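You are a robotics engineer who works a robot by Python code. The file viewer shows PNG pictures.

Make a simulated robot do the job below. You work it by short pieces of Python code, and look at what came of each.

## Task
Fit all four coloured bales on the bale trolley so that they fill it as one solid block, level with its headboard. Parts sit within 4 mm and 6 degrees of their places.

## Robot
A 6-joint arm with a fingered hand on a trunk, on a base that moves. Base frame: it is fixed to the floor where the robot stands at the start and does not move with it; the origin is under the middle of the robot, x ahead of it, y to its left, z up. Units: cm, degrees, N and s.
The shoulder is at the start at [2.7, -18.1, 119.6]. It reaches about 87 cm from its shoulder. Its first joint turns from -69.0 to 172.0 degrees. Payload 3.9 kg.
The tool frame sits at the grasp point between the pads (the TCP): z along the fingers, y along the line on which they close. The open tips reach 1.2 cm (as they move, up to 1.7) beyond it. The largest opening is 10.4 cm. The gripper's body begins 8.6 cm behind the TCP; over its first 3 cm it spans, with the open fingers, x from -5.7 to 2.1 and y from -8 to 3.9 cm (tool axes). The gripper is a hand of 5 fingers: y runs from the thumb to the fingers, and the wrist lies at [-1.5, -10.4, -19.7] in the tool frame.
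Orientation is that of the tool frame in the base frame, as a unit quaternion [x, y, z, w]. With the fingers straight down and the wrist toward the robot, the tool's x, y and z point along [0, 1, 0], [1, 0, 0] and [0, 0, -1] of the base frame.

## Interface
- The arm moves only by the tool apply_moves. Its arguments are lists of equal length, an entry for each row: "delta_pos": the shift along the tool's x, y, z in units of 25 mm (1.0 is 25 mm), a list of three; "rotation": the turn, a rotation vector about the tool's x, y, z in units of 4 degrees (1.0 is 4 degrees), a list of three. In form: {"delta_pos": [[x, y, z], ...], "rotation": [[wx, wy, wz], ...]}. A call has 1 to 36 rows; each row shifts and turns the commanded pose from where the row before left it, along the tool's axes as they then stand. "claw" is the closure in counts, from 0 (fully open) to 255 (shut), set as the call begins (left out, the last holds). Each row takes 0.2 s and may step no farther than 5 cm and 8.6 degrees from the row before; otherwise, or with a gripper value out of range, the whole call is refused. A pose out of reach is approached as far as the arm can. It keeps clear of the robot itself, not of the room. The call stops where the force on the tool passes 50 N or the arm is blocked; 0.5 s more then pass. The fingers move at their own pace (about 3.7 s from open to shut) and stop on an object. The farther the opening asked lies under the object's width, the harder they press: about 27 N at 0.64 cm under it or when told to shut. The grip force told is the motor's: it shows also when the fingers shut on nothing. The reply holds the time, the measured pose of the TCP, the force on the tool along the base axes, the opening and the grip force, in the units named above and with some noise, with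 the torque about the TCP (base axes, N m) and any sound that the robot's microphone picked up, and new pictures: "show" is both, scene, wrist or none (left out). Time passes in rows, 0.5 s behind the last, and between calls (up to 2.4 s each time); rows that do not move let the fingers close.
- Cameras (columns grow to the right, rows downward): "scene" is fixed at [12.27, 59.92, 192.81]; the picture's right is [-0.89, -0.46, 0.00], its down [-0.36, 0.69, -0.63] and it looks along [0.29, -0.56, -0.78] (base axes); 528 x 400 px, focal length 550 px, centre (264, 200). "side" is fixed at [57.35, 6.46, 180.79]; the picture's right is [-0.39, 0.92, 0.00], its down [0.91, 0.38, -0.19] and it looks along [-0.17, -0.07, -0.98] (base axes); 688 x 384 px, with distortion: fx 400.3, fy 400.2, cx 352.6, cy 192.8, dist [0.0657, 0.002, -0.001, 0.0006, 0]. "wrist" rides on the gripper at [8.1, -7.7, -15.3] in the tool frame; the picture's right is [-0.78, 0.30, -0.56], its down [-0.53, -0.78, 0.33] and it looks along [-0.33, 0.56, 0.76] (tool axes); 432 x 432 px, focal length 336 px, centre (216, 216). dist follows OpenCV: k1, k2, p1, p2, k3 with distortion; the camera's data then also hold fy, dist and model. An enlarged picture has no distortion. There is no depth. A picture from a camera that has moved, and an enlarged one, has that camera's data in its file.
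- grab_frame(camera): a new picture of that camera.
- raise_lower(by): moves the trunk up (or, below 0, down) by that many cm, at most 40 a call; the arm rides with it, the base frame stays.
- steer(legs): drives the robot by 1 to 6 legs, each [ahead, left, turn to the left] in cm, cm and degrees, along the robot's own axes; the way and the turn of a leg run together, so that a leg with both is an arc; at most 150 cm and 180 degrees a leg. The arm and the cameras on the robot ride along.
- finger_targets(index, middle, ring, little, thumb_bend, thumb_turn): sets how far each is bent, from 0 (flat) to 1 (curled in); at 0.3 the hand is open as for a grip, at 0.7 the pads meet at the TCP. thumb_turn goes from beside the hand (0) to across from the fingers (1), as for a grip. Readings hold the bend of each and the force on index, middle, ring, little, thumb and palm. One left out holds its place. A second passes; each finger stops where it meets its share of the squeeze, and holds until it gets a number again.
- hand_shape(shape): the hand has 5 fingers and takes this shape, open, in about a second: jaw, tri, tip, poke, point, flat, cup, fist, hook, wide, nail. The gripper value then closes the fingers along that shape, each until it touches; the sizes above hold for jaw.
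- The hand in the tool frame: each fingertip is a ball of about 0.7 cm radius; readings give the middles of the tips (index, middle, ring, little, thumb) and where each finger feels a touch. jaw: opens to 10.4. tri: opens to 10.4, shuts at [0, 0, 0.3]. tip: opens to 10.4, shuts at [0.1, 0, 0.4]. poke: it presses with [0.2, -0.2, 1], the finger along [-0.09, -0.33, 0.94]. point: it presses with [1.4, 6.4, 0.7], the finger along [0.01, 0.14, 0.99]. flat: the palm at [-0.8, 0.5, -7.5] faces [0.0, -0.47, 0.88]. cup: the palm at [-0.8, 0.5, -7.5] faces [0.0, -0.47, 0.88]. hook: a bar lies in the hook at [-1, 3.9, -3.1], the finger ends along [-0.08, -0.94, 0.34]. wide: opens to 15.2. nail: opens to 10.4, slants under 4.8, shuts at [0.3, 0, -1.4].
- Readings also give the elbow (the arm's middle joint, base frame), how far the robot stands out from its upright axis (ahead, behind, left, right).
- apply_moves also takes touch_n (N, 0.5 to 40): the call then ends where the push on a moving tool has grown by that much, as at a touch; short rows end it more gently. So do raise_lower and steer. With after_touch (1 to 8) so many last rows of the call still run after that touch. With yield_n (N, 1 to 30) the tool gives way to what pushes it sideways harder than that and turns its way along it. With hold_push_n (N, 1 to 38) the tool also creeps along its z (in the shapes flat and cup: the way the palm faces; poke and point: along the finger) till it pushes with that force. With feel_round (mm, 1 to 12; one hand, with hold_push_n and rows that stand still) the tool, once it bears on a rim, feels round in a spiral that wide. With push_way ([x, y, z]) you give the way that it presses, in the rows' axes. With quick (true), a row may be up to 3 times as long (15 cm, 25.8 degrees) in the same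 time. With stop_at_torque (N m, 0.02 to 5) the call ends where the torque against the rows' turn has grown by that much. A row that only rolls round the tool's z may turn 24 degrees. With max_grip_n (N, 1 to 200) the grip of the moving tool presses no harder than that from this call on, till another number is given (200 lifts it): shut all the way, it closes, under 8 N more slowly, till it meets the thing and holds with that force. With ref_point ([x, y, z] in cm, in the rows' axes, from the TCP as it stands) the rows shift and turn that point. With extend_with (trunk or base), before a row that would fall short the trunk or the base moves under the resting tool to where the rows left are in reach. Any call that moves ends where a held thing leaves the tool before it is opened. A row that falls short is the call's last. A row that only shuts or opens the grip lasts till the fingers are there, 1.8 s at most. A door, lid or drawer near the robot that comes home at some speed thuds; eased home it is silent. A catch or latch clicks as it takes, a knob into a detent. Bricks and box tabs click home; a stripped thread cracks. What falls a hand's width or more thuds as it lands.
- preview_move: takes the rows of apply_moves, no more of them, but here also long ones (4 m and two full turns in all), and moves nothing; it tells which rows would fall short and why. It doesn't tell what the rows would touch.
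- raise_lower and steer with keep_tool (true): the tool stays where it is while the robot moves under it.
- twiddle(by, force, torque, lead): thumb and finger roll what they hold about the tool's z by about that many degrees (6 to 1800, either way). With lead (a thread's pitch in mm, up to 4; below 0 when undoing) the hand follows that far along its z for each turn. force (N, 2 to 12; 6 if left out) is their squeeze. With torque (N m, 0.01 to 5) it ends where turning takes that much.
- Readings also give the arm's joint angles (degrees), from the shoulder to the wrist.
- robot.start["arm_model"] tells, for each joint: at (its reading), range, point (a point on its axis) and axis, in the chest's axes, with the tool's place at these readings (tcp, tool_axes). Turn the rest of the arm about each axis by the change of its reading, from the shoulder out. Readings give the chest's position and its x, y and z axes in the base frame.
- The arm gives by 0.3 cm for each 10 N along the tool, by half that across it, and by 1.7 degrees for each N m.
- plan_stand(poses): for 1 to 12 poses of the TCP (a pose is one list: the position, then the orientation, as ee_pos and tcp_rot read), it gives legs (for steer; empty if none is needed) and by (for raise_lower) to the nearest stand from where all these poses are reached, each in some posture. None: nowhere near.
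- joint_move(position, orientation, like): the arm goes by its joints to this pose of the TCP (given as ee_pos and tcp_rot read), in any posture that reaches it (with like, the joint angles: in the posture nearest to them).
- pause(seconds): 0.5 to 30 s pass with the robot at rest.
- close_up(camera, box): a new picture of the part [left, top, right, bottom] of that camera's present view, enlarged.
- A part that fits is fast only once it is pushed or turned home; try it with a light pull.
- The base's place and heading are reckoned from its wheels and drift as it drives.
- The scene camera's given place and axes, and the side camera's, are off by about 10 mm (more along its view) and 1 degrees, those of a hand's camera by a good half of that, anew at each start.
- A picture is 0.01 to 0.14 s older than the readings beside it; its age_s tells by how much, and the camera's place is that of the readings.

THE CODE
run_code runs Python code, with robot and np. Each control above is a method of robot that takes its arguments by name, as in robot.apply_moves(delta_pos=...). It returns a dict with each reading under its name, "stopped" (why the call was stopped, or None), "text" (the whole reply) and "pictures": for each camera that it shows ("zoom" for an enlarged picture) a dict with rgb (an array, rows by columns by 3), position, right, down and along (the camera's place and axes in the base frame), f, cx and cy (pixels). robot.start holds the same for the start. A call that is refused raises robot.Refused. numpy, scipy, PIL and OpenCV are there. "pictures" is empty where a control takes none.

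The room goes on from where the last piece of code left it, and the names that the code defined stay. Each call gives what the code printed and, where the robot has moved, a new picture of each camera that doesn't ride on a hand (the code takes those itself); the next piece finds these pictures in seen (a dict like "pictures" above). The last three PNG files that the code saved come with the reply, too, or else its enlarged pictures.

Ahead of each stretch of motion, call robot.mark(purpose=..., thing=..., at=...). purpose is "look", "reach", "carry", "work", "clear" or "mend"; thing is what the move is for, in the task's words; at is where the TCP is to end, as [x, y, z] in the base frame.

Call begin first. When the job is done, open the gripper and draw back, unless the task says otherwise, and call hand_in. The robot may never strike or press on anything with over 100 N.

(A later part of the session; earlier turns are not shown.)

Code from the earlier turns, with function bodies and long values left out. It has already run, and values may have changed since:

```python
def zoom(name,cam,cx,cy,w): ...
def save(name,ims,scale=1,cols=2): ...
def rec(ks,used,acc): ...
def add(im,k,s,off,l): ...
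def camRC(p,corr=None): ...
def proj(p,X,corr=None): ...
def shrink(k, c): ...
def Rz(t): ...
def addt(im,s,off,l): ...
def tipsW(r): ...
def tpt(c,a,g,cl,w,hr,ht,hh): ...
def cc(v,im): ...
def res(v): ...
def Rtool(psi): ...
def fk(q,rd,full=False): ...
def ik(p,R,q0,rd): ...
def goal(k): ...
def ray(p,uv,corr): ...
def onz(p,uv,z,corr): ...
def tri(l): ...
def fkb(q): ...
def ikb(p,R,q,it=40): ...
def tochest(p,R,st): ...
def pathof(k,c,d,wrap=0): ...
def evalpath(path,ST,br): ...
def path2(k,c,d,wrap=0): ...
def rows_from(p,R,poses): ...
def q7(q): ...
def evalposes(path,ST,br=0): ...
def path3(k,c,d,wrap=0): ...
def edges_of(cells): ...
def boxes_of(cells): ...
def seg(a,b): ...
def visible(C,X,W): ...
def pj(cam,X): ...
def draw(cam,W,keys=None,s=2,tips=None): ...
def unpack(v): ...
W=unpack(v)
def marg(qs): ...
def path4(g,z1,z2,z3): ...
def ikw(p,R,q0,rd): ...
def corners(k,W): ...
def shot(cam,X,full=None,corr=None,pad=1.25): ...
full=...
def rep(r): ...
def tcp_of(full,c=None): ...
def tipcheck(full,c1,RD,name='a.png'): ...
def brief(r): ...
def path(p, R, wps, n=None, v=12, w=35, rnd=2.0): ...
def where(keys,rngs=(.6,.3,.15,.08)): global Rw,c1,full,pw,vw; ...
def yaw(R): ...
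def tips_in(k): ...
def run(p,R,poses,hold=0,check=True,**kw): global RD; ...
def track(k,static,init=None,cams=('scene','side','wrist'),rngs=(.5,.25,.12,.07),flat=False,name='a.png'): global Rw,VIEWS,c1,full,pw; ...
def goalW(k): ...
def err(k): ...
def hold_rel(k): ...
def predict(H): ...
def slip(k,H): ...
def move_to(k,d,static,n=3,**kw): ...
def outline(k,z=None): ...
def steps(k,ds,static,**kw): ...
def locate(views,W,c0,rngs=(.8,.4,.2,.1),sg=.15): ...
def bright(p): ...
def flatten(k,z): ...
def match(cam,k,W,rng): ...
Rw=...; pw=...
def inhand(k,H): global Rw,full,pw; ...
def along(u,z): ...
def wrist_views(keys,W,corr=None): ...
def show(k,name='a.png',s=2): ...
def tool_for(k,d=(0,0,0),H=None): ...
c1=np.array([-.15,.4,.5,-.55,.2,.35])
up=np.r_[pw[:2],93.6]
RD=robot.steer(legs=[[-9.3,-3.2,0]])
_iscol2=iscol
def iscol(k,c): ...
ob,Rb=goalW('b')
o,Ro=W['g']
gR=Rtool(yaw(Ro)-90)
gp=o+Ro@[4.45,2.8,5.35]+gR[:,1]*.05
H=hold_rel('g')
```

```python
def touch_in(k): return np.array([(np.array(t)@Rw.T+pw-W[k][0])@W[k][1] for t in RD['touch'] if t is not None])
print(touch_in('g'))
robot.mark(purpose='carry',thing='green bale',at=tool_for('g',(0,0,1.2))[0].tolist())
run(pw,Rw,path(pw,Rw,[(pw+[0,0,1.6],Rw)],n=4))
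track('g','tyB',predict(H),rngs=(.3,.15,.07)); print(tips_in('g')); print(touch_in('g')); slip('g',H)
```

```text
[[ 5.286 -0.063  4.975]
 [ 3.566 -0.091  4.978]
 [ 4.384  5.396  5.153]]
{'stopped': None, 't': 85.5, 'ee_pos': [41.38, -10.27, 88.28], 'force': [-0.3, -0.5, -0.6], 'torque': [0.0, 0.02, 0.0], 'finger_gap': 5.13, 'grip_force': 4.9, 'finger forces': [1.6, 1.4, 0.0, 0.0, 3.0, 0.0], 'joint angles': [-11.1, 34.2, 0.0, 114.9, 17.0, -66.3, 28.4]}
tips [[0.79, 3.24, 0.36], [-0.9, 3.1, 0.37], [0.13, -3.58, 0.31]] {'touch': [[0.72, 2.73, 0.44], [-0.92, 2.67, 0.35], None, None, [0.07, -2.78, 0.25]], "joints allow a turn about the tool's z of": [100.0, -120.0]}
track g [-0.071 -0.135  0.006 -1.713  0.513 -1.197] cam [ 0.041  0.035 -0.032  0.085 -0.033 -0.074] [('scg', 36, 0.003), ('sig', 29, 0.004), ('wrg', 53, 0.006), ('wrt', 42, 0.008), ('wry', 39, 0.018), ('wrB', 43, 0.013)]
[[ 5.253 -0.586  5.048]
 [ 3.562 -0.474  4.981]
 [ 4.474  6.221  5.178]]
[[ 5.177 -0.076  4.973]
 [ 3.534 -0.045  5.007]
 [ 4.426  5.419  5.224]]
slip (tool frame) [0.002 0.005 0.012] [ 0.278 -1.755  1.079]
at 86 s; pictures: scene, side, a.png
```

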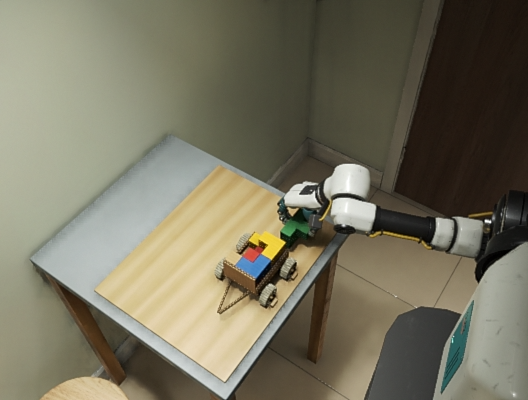

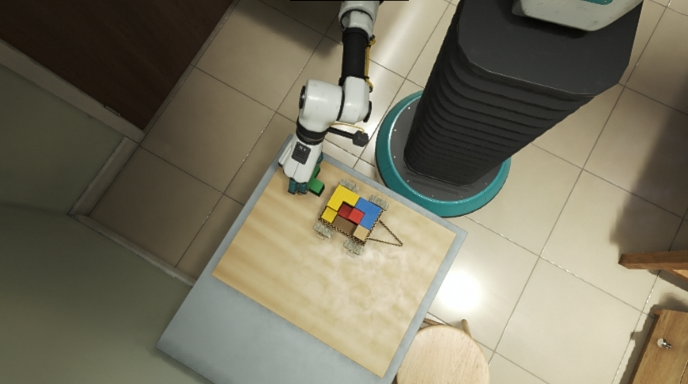

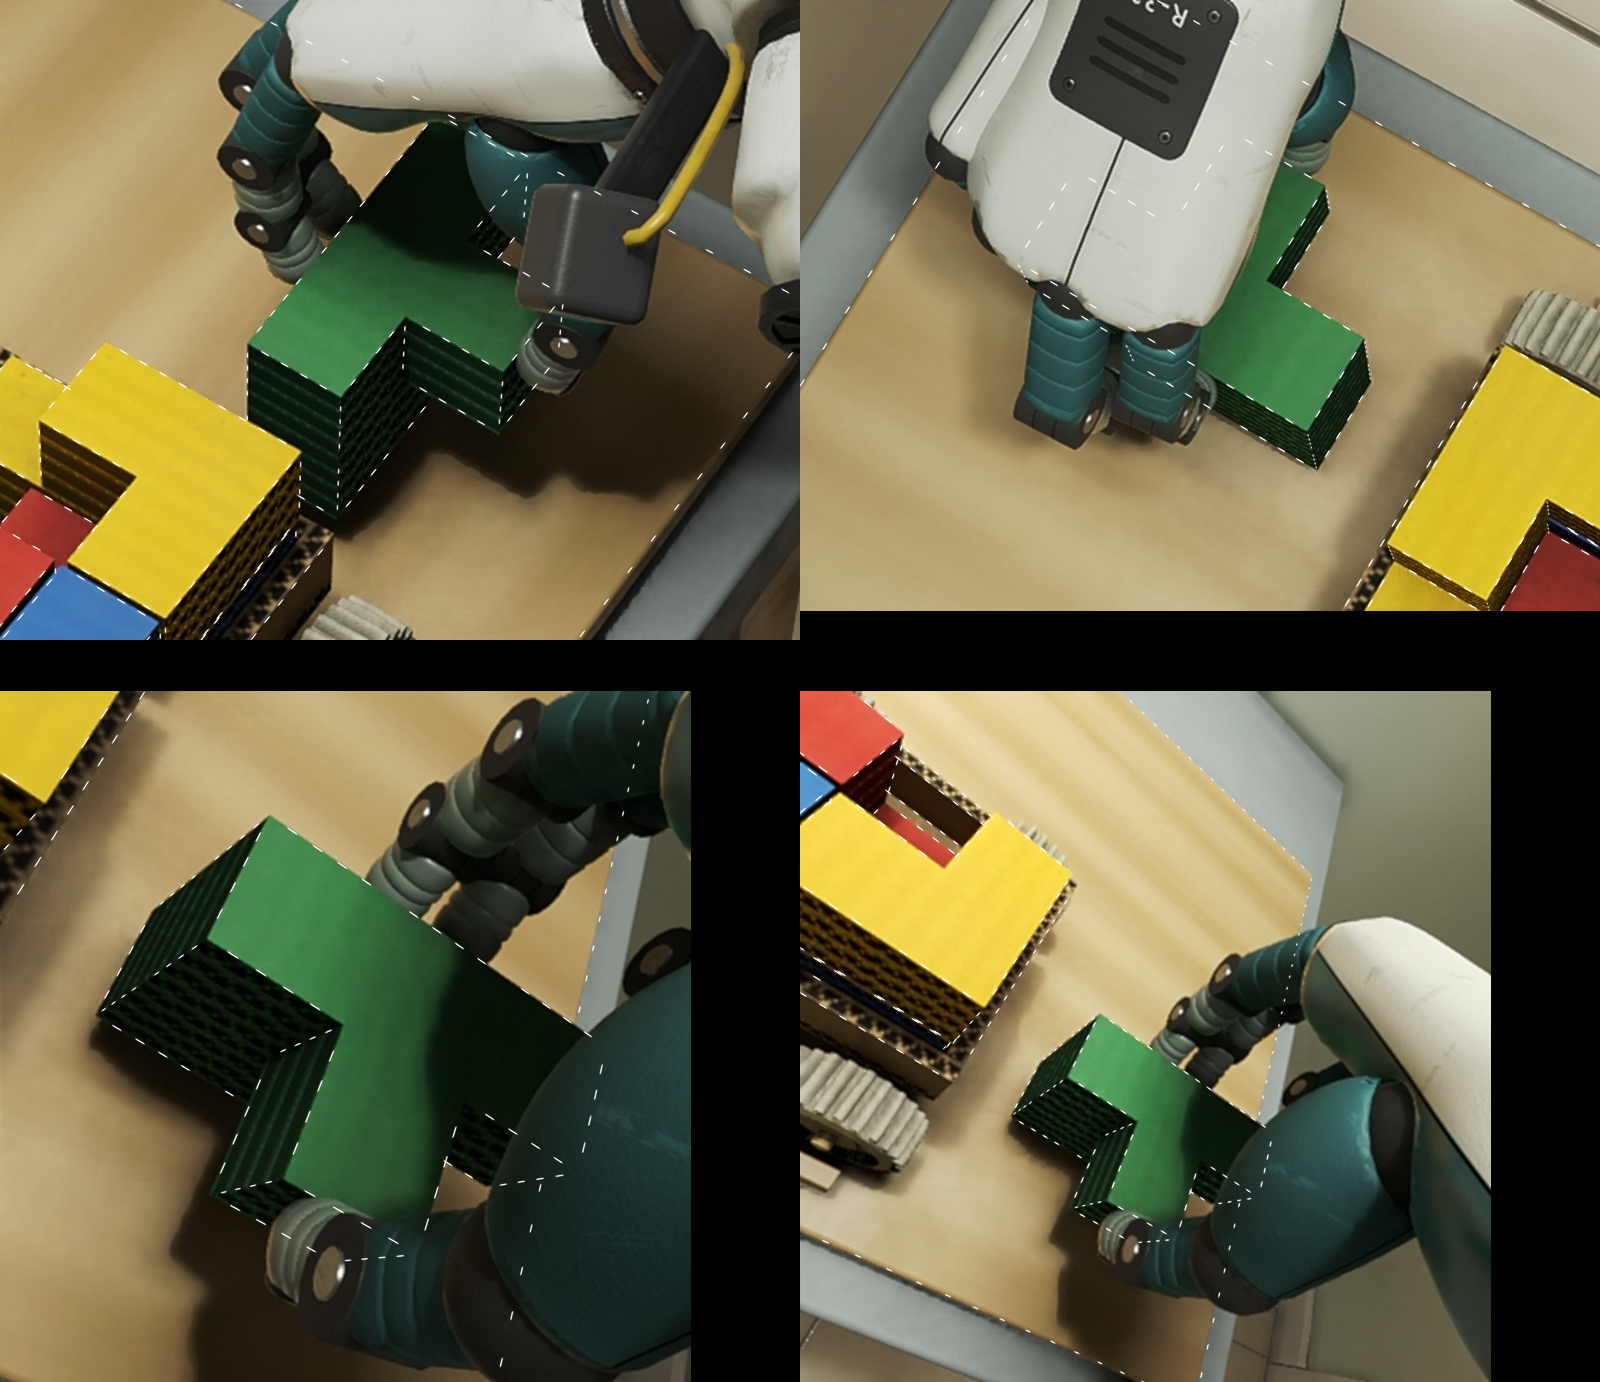

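```python
H=hold_rel('g'); err('g')
wps=[tool_for('g',(-11.7,2.5,2.6)),tool_for('g',(-10.8,-.9,3.9)),tool_for('g',(-.55,-.7,3.7))]
ps=path(pw,Rw,wps,v=6.5,w=30,rnd=1.3); print(len(ps))
run(pw,Rw,ps)
track('g','tyrB',predict(H),rngs=(.6,.3,.15,.07)); err('g'); slip('g',H); print(pw-wps[-1][0]); print(tips_in('g')); outline('g')
```

```text
err g [-11.89    4.649  -2.584] [-0.978  1.958 -0.578]
18
{'stopped': None, 't': 90.5, 'ee_pos': [48.32, 0.2, 94.58], 'force': [-1.0, 0.2, -0.9], 'torque': [-0.01, 0.0, -0.02], 'finger_gap': 5.1, 'grip_force': 2.5, 'finger forces': [1.5, 1.5, 0.1, 0.0, 2.9, 0.0], 'joint angles': [11.9, 8.5, 0.0, 111.5, 1.9, -87.7, 13.9]}
tips [[0.79, 3.24, 0.36], [-0.78, 3.15, 0.39], [0.03, -3.49, 0.28]] {'touch': [[0.8, 2.68, 0.43], [-0.8, 2.65, 0.41], None, None, [0.02, -2.9, 0.3]], "joints allow a turn about the tool's z of": [90.0, -100.0]}
track g [ 0.037  0.068 -0.077  2.479 -0.305  0.869] cam [ 0.045  0.065  0.041 -0.19   0.144  0.059] [('scg', 49, 0.006), ('sig', 26, 0.003), ('wrg', 61, 0.005), ('wrt', 52, 0.011), ('wry', 32, 0.019), ('wrr', 25, 0.028), ('wrB', 32, 0.007)]
err g [-0.502 -0.846  3.691] [ 0.078 -2.056  0.541]
slip (tool frame) [-0.019  0.009  0.053] [ 0.059  2.348 -0.709]
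[ 0.141 -0.038  0.035]
[[ 5.218 -0.588  5.07 ]
 [ 3.647 -0.505  5.052]
 [ 4.426  6.136  5.251]]
   [8.35 2.75 0.  ] [-0.4  -0.81  3.83]
   [8.35 0.05 0.  ] [-0.37 -0.81  3.82]
   [2.85 2.75 0.  ] [-0.39 -0.86  3.63]
   [2.85 0.05 0.  ] [-0.37 -0.86  3.63]
   [8.35 0.05 2.8 ] [-0.47 -0.81  3.82]
   [0.05 0.05 2.8 ] [-0.46 -0.89  3.52]
   [5.55 5.55 2.8 ] [-0.52 -0.84  3.73]
   [0.05 2.75 2.8 ] [-0.49 -0.89  3.53]
   [2.85 5.55 2.8 ] [-0.52 -0.86  3.63]
   [5.55 2.75 2.8 ] [-0.49 -0.84  3.72]
   [8.35 2.75 2.8 ] [-0.5  -0.81  3.82]
   [2.85 2.75 2.8 ] [-0.49 -0.86  3.63]
at 90 s; pictures: scene, side, a.png
```

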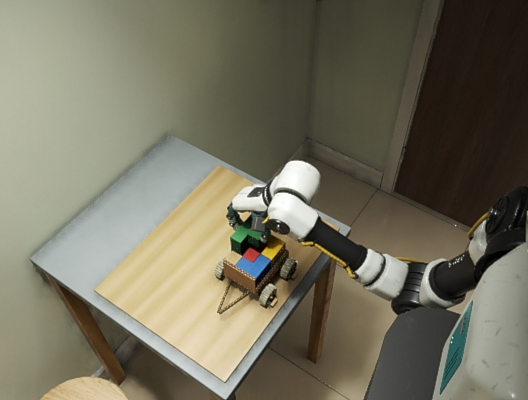

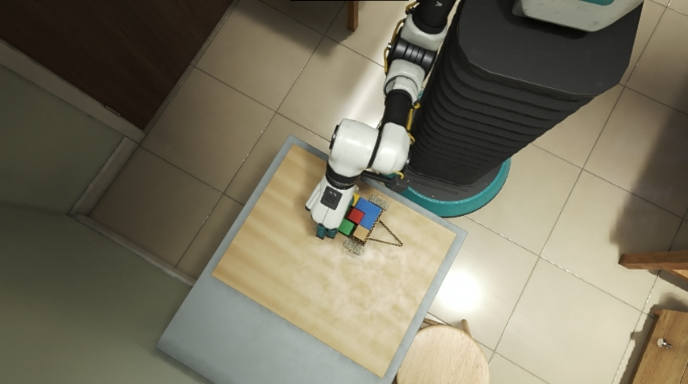

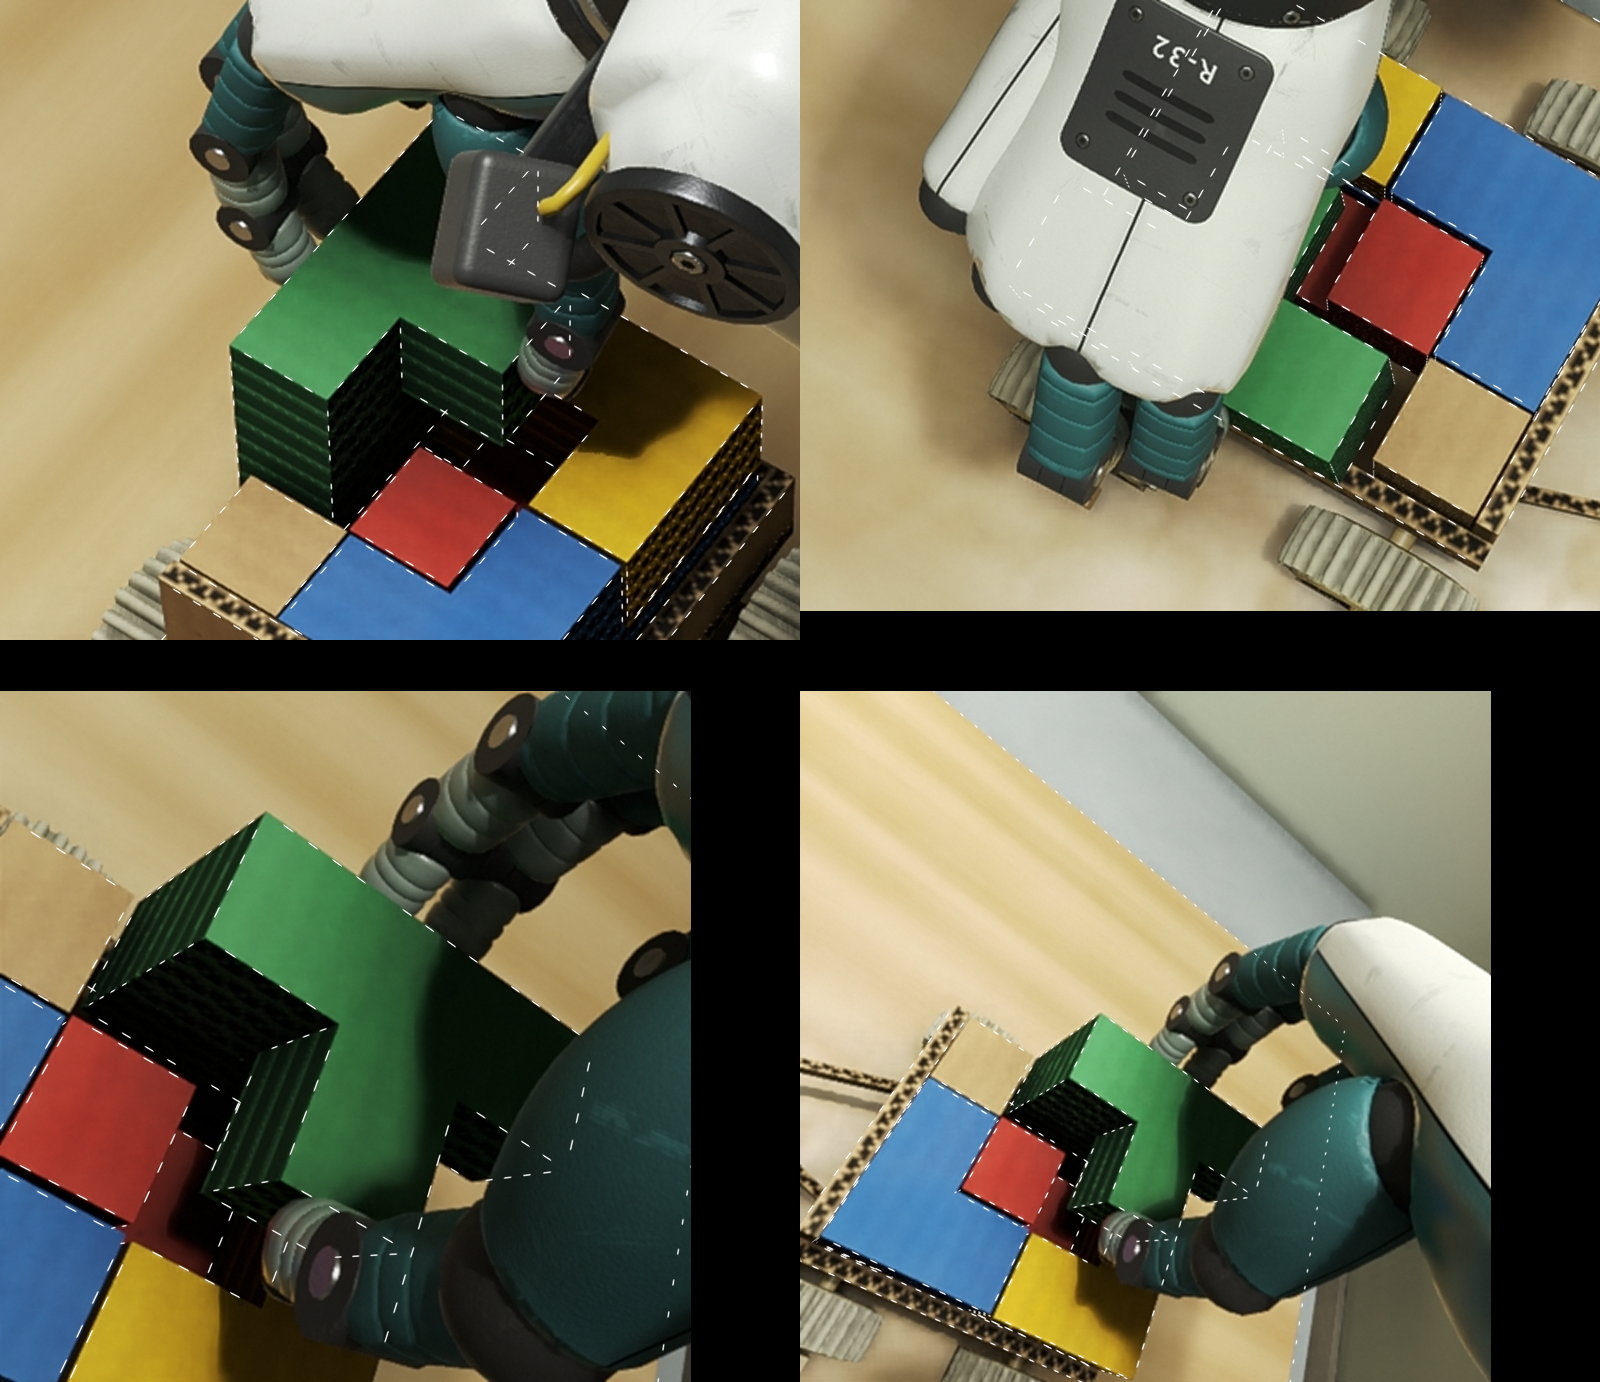

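```python
move_to('g',(-.05,-.35,3.2,0,-.3,0),'tyrB',n=4); outline('g'); print(tips_in('g'))
```

```text
{'stopped': None, 't': 91.7, 'ee_pos': [47.66, 0.78, 93.99], 'force': [-0.6, 0.6, -0.2], 'torque': [0.0, -0.01, 0.0], 'finger_gap': 5.1, 'grip_force': 4.3, 'finger forces': [1.9, 2.2, 0.0, 0.0, 4.0, 0.0], 'joint angles': [11.2, 5.4, 0.0, 111.3, -2.4, -87.3, 12.4]}
tips [[0.79, 3.24, 0.36], [-0.78, 3.15, 0.39], [-0.01, -3.41, 0.29]] {'touch': [[0.81, 2.72, 0.44], [-0.81, 2.69, 0.39], None, None, [-0.04, -2.77, 0.3]], "joints allow a turn about the tool's z of": [90.0, -100.0]}
track g [ 0.039  0.026  0.07  -0.178  0.063 -0.127] cam [ 0.003 -0.069 -0.036  0.092  0.05  -0.051] [('scg', 43, 0.006), ('sig', 20, 0.005), ('wrg', 50, 0.007), ('wrt', 67, 0.012), ('wry', 33, 0.013), ('wrr', 21, 0.014), ('wrB', 30, 0.004)]
slip (tool frame) [-0.007  0.032 -0.038] [-0.041 -0.222  0.057]
tcp miss [-0.116  0.035 -0.159]
err g [-0.038 -0.259  3.076] [ 0.093 -0.257  0.054]
   [8.35 2.75 0.  ] [-0.02 -0.25  3.09]
   [8.35 0.05 0.  ] [-0.02 -0.25  3.09]
   [2.85 2.75 0.  ] [-0.02 -0.26  3.07]
   [2.85 0.05 0.  ] [-0.02 -0.26  3.07]
   [8.35 0.05 2.8 ] [-0.03 -0.26  3.09]
   [0.05 0.05 2.8 ] [-0.03 -0.26  3.05]
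   [5.55 5.55 2.8 ] [-0.04 -0.26  3.09]
   [0.05 2.75 2.8 ] [-0.04 -0.26  3.06]
   [2.85 5.55 2.8 ] [-0.04 -0.26  3.07]
   [5.55 2.75 2.8 ] [-0.04 -0.26  3.08]
   [8.35 2.75 2.8 ] [-0.04 -0.26  3.09]
   [2.85 2.75 2.8 ] [-0.04 -0.26  3.07]
[[ 5.229 -0.554  5.034]
 [ 3.658 -0.473  5.01 ]
 [ 4.39   6.089  5.206]]
at 92 s; pictures: scene, side, a.png
```

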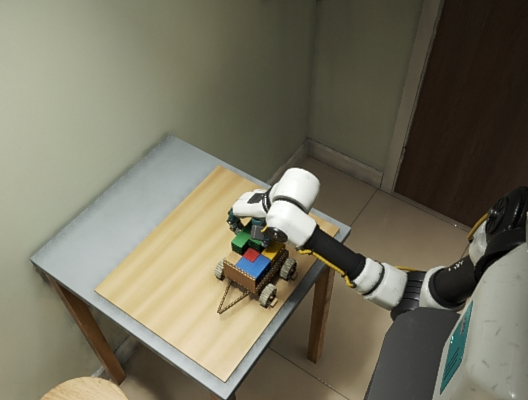

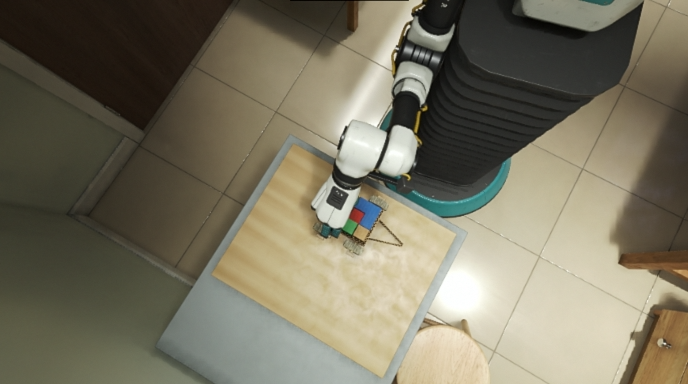

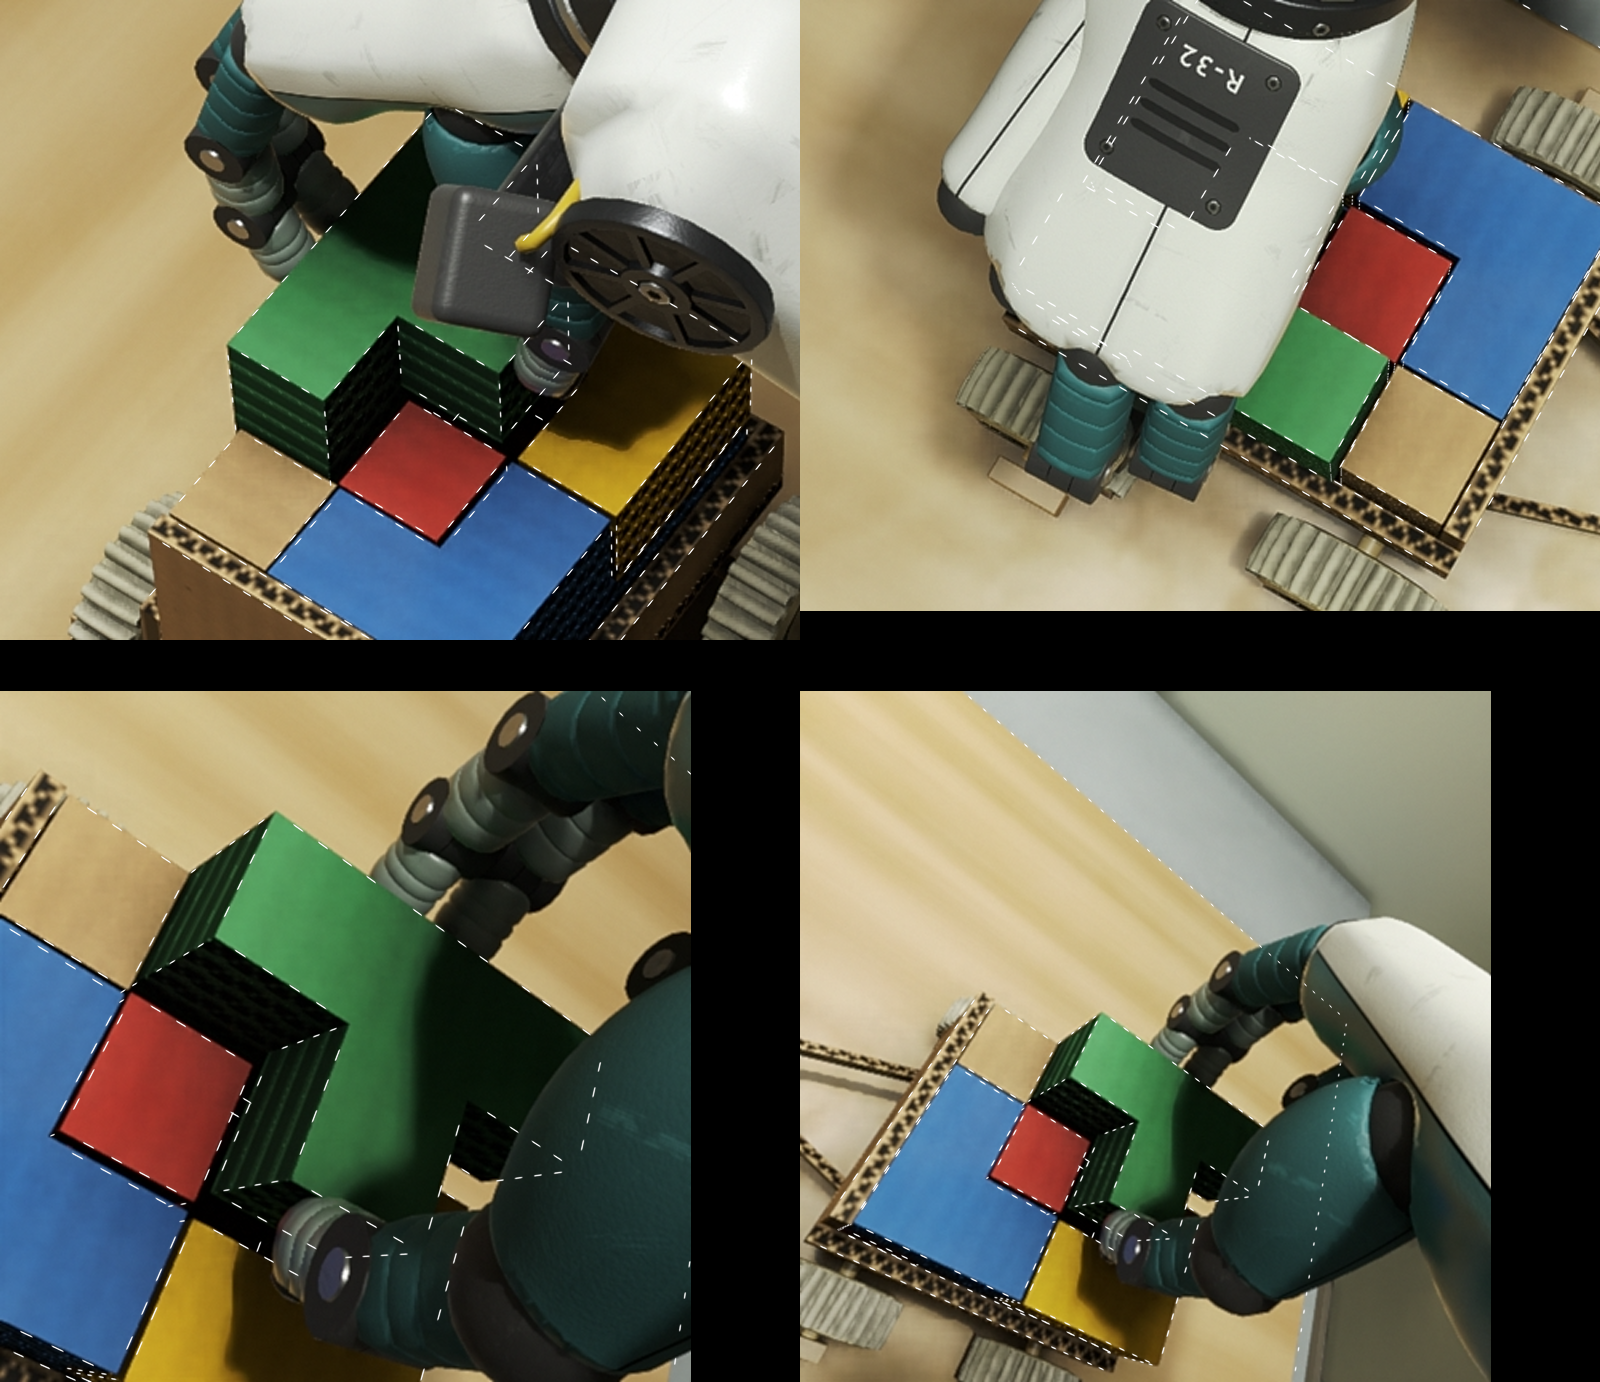

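```python
steps('g',[(-.04,y,z,0,-.25,0) for y,z in ((-.24,2.9),(-.22,2.65),(-.17,2.4),(-.07,2.2),(.02,2.1))],'tyB',touch_n=2.5); outline('g'); print(tips_in('g'))
```

```text
{'stopped': None, 't': 93.1, 'ee_pos': [47.63, 0.84, 93.03], 'force': [-0.7, -0.7, -0.3], 'torque': [-0.01, 0.02, -0.01], 'finger_gap': 5.1, 'grip_force': 4.5, 'finger forces': [1.9, 2.2, 0.0, 0.1, 4.0, 0.1], 'joint angles': [9.9, 5.6, 0.0, 110.9, -2.2, -85.1, 12.8]}
tips [[0.79, 3.24, 0.36], [-0.78, 3.15, 0.39], [-0.01, -3.41, 0.29]] {'touch': [[0.8, 2.67, 0.38], [-0.81, 2.62, 0.46], None, None, [0.0, -2.81, 0.32]], "joints allow a turn about the tool's z of": [90.0, -110.0]}
track g [ 0.028  0.038 -0.025 -0.435  0.043 -0.21 ] cam [-0.061 -0.015  0.04  -0.087  0.001 -0.033] [('scg', 36, 0.006), ('sig', 20, 0.005), ('wrg', 42, 0.009), ('wrt', 64, 0.01), ('wry', 30, 0.026), ('wrB', 31, 0.008)]
slip (tool frame) [ 0.005 -0.017 -0.033] [ 0.065 -0.48   0.238]
tcp miss [ 0.113 -0.037 -0.024]
err g [-0.066 -0.088  2.111] [-0.176 -0.093 -0.211]
   [8.35 2.75 0.  ] [-0.06 -0.11  2.11]
   [8.35 0.05 0.  ] [-0.07 -0.11  2.12]
   [2.85 2.75 0.  ] [-0.06 -0.09  2.11]
   [2.85 0.05 0.  ] [-0.07 -0.09  2.11]
   [8.35 0.05 2.8 ] [-0.07 -0.1   2.12]
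   [0.05 0.05 2.8 ] [-0.07 -0.07  2.11]
   [5.55 5.55 2.8 ] [-0.05 -0.09  2.1 ]
   [0.05 2.75 2.8 ] [-0.06 -0.07  2.1 ]
   [2.85 5.55 2.8 ] [-0.05 -0.08  2.1 ]
   [5.55 2.75 2.8 ] [-0.06 -0.09  2.11]
   [8.35 2.75 2.8 ] [-0.06 -0.1   2.11]
   [2.85 2.75 2.8 ] [-0.06 -0.08  2.11]
[[ 5.24  -0.568  5.011]
 [ 3.67  -0.493  4.973]
 [ 4.373  6.073  5.168]]
at 93 s; pictures: scene, side, a.png
```

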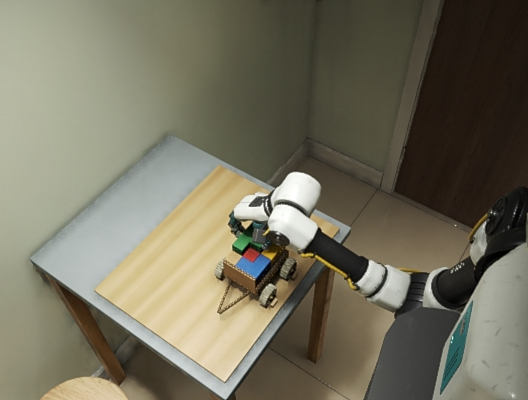

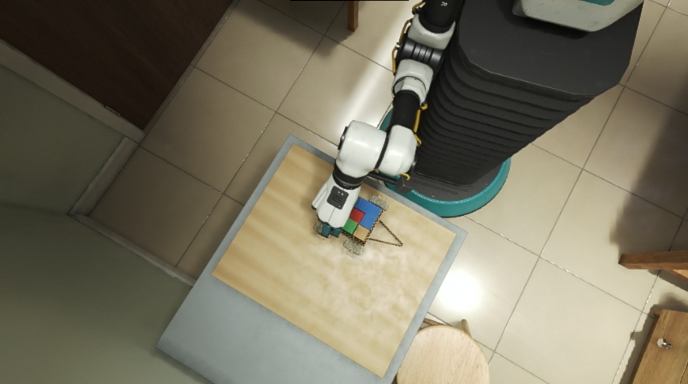

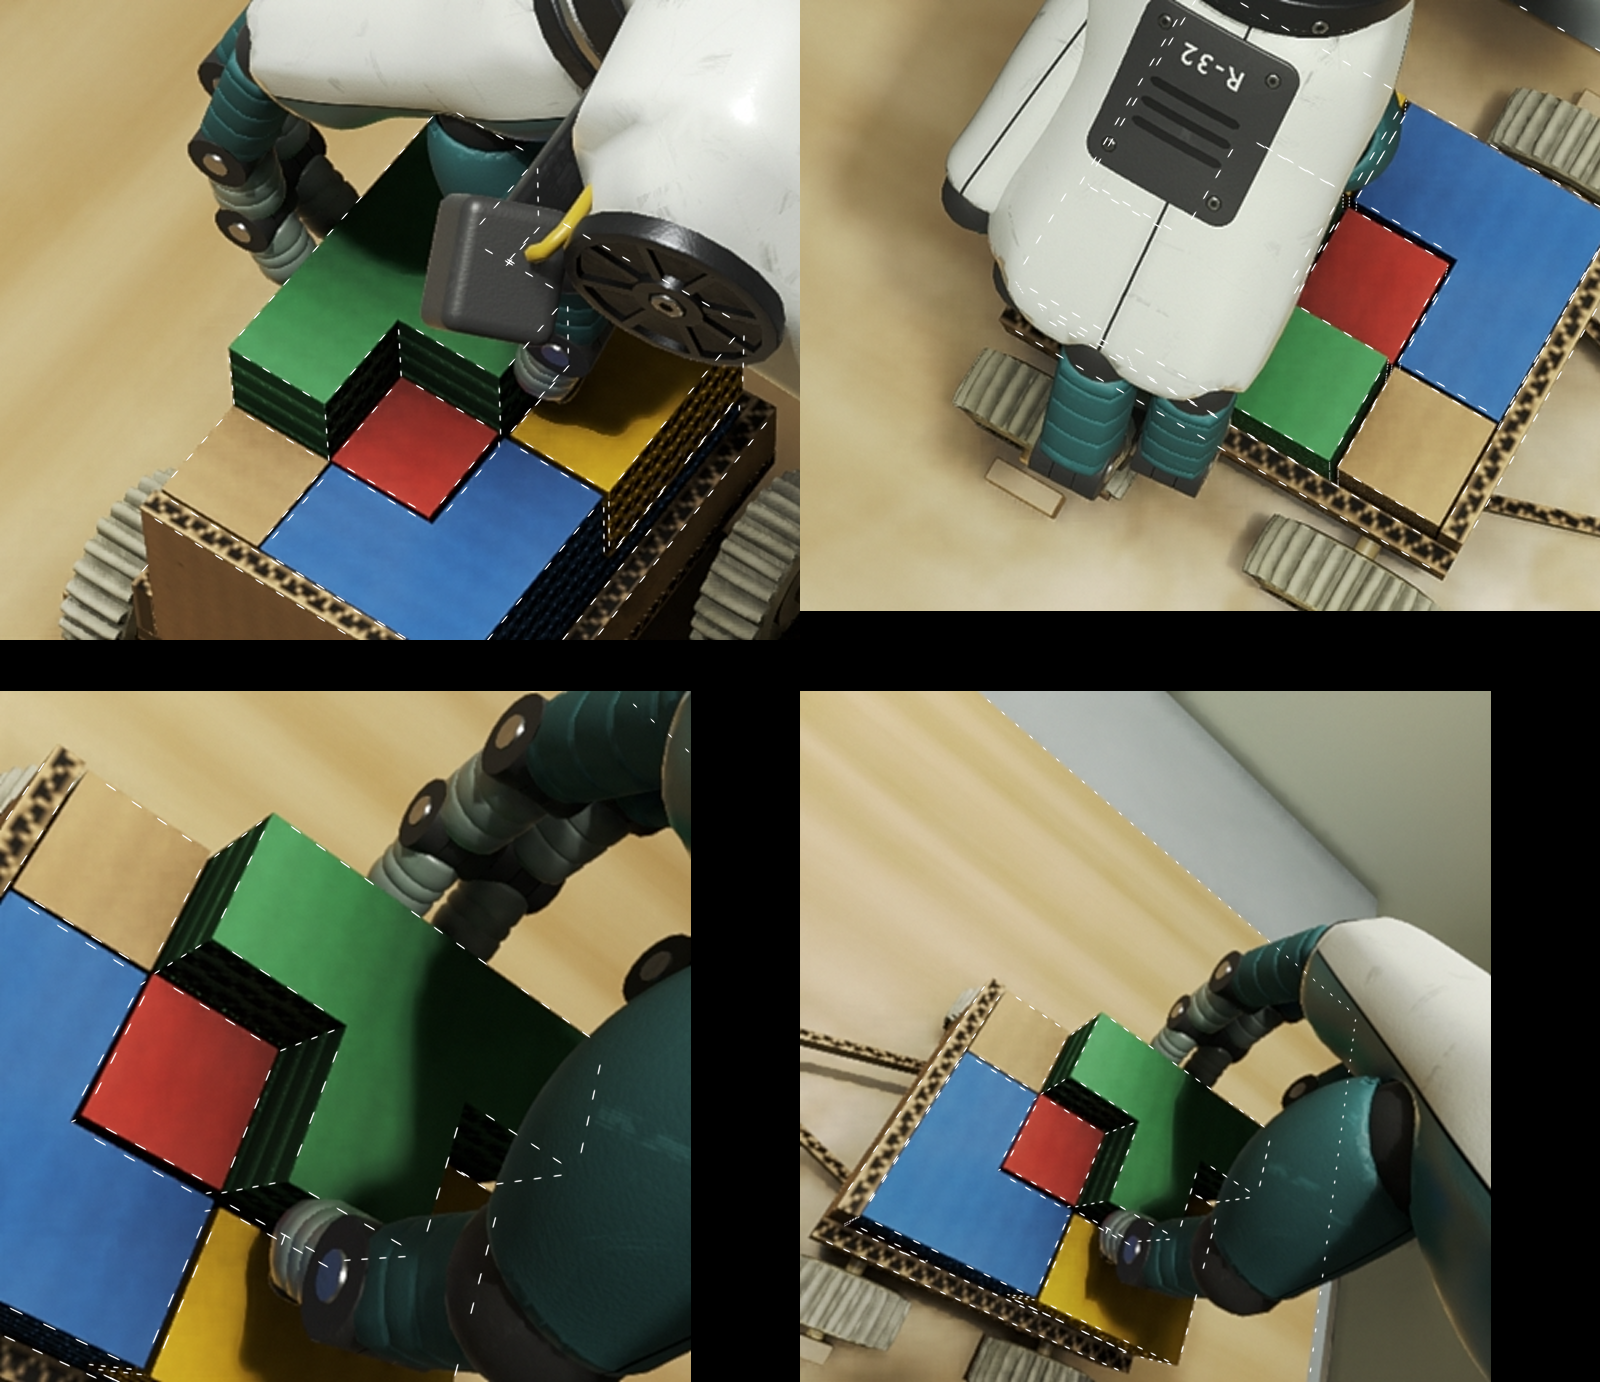

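```python
steps('g',[(-.04,y,z,0,-.1,0) for y,z in ((.01,2.08),(.05,1.98),(.05,1.8),(.05,1.55),(.04,1.3))],'tyB',touch_n=2.5); outline('g'); print(tips_in('g'))
```

```text
{'stopped': None, 't': 94.4, 'ee_pos': [47.45, 1.09, 92.21], 'force': [0.8, -0.9, -0.1], 'torque': [-0.04, 0.01, -0.01], 'finger_gap': 5.1, 'grip_force': 3.9, 'finger forces': [1.8, 2.2, 0.1, 0.0, 4.0, 0.0], 'joint angles': [9.2, 5.1, 0.0, 110.4, -2.6, -83.9, 12.8]}
tips [[0.79, 3.24, 0.36], [-0.78, 3.15, 0.39], [-0.01, -3.41, 0.29]] {'touch': [[0.79, 2.73, 0.41], [-0.78, 2.74, 0.43], None, None, [-0.03, -2.79, 0.26]], "joints allow a turn about the tool's z of": [90.0, -110.0]}
track g [-0.076 -0.176  0.051 -0.265 -0.053  0.013] cam [ 0.061  0.085 -0.02   0.149 -0.274 -0.041] [('scg', 30, 0.011), ('sig', 16, 0.008), ('wrg', 35, 0.013), ('wrt', 65, 0.009), ('wry', 30, 0.027), ('wrB', 30, 0.012)]
slip (tool frame) [-0.     0.02   0.011] [-0.039 -0.023 -0.216]
tcp miss [-0.066  0.111  0.101]
err g [0.049 0.09  1.393] [-0.268  0.163 -0.18 ]
   [8.35 2.75 0.  ] [0.04 0.06 1.38]
   [8.35 0.05 0.  ] [0.03 0.06 1.39]
   [2.85 2.75 0.  ] [0.04 0.08 1.39]
   [2.85 0.05 0.  ] [0.03 0.08 1.41]
   [8.35 0.05 2.8 ] [0.04 0.08 1.39]
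   [0.05 0.05 2.8 ] [0.04 0.1  1.41]
   [5.55 5.55 2.8 ] [0.06 0.08 1.37]
   [0.05 2.75 2.8 ] [0.05 0.1  1.4 ]
   [2.85 5.55 2.8 ] [0.06 0.09 1.38]
   [5.55 2.75 2.8 ] [0.05 0.08 1.39]
   [8.35 2.75 2.8 ] [0.05 0.08 1.38]
   [2.85 2.75 2.8 ] [0.05 0.09 1.39]
[[ 5.228 -0.551  5.02 ]
 [ 3.658 -0.47   4.981]
 [ 4.386  6.092  5.181]]
at 94 s; pictures: scene, side, a.png
```

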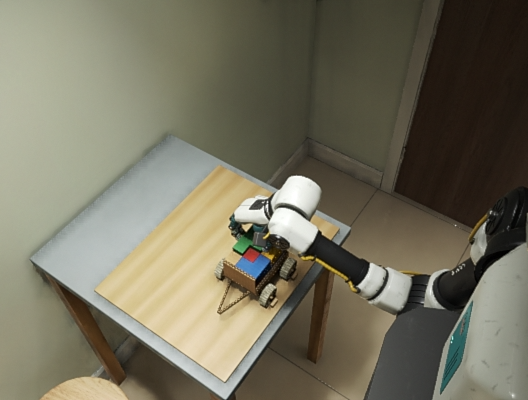

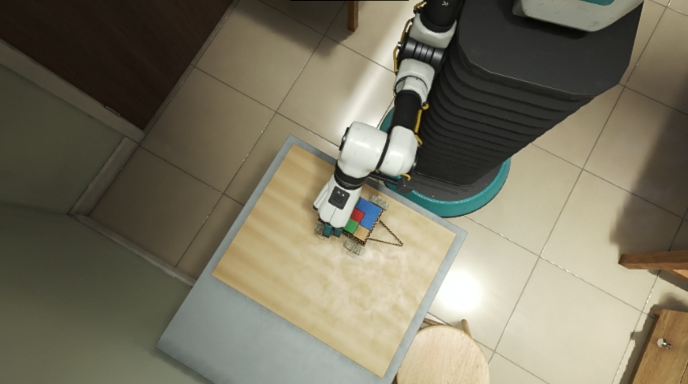

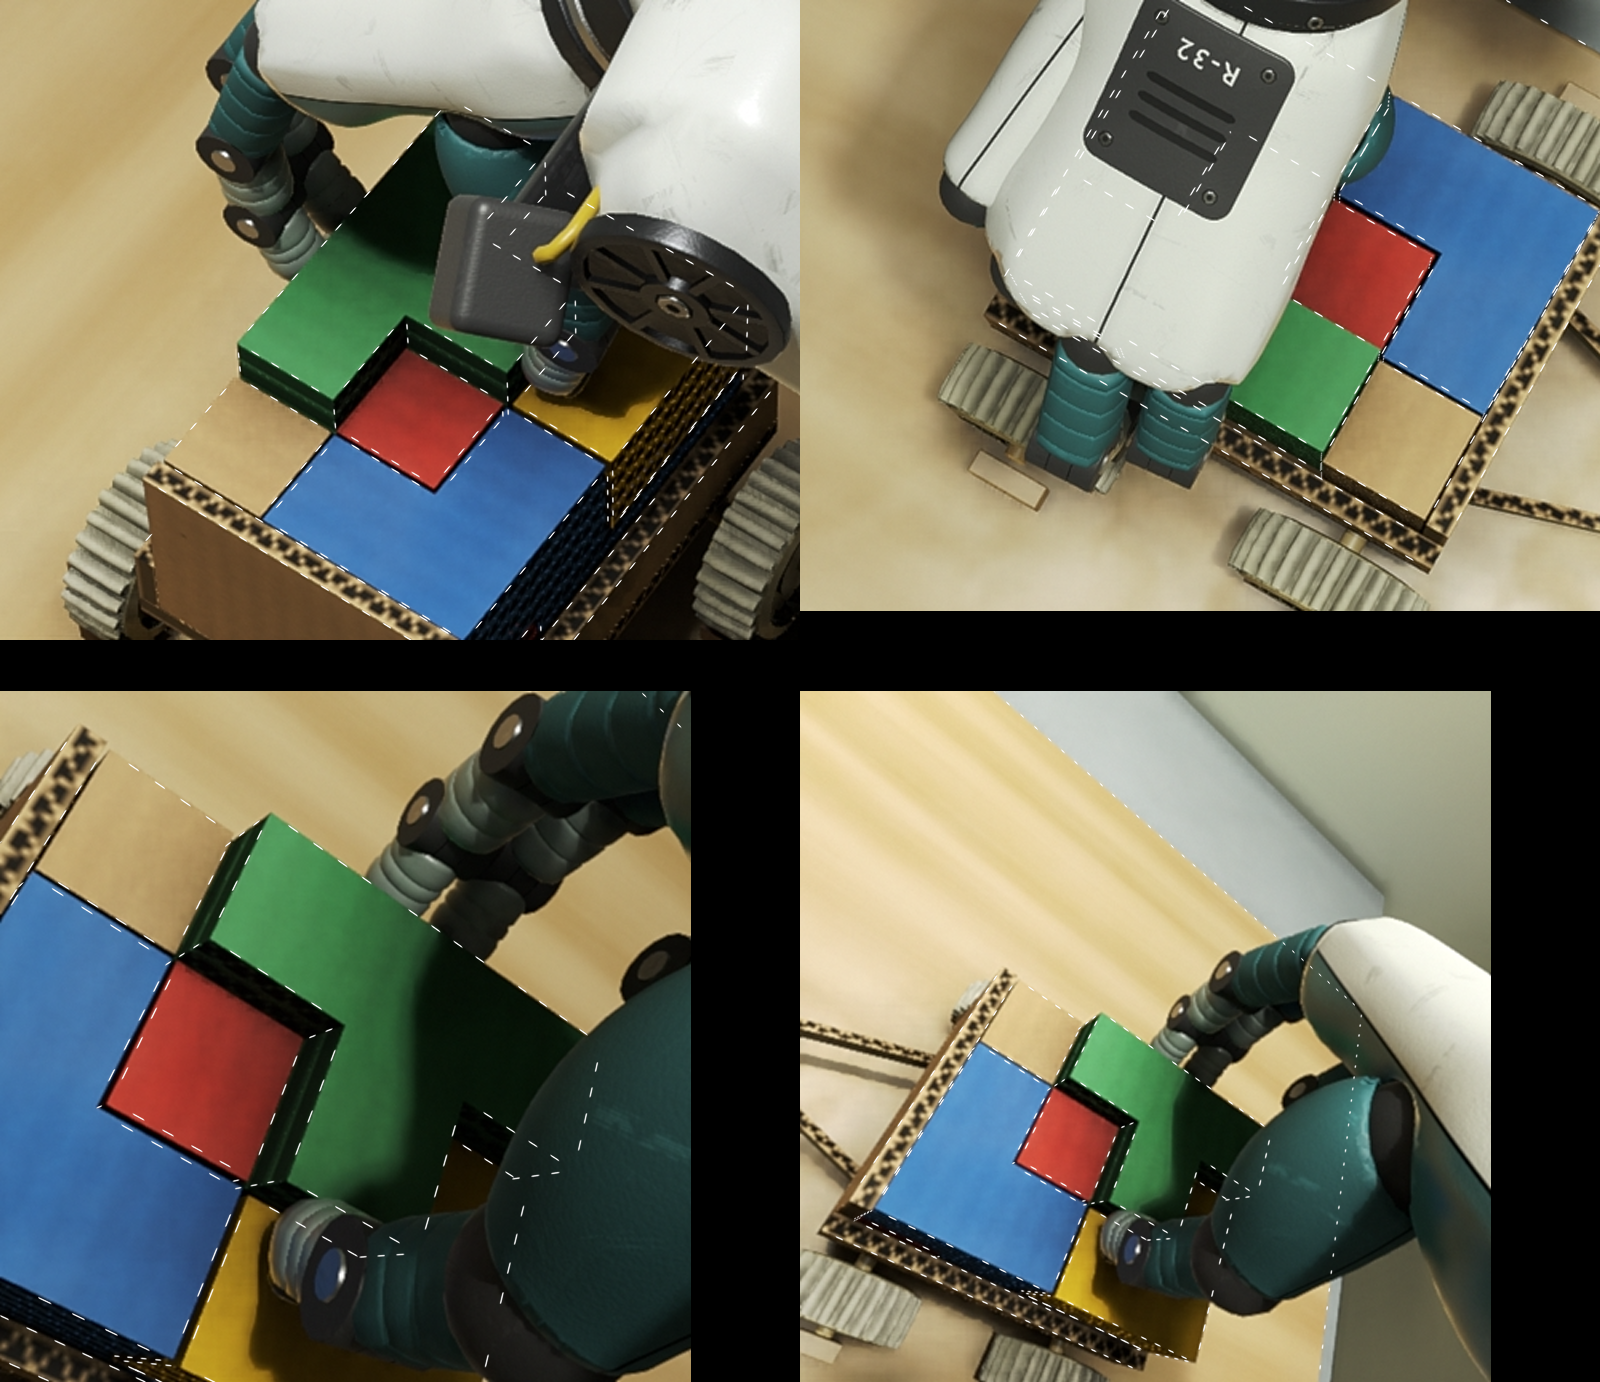

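```python
robot.mark(purpose='clear',thing='green bale',at=(pw+[-5,-10,11]).tolist())
run(pw,Rw,[],hold=2,claw=92)
og,Rg=goalW('g')
track('g','tyB',(og+[0,0,.05],Rg),rngs=(.4,.2,.1,.07)); err('g'); outline('g')
```

```text
{'stopped': None, 't': 96.0, 'ee_pos': [47.45, 1.08, 92.16], 'force': [-0.4, -0.5, 0.6], 'torque': [0.0, -0.01, 0.0], 'finger_gap': 6.58, 'grip_force': 0.0, 'finger forces': [0.1, 0.0, 0.0, 0.1, 0.1, 0.0], 'joint angles': [9.1, 5.1, 0.0, 110.3, -2.6, -83.8, 12.8]}
tips [[1.0, 3.99, 0.35], [-0.81, 4.09, 0.37], [-0.06, -4.22, 0.26]] {'mean force': [-0.06, 0.07, -0.14], "joints allow a turn about the tool's z of": [90.0, -110.0]}
track g [-0.029  0.114  0.107 -0.285  0.017 -0.379] cam [ 0.013 -0.014  0.008  0.028  0.02  -0.036] [('scg', 25, 0.01), ('sig', 16, 0.049), ('wrg', 36, 0.008), ('wrt', 60, 0.006), ('wry', 34, 0.018), ('wrB', 30, 0.006)]
err g [0.11  0.044 0.158] [-0.019  0.285 -0.379]
   [8.35 2.75 0.  ] [0.1  0.02 0.14]
   [8.35 0.05 0.  ] [0.08 0.02 0.14]
   [2.85 2.75 0.  ] [0.1  0.05 0.17]
   [2.85 0.05 0.  ] [0.08 0.05 0.17]
   [8.35 0.05 2.8 ] [0.1  0.02 0.14]
   [0.05 0.05 2.8 ] [0.1  0.07 0.18]
   [5.55 5.55 2.8 ] [0.13 0.04 0.15]
   [0.05 2.75 2.8 ] [0.11 0.07 0.18]
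   [2.85 5.55 2.8 ] [0.13 0.06 0.17]
   [5.55 2.75 2.8 ] [0.11 0.04 0.15]
   [8.35 2.75 2.8 ] [0.11 0.02 0.14]
   [2.85 2.75 2.8 ] [0.11 0.06 0.17]
at 96 s; pictures: scene, side, a.png
```

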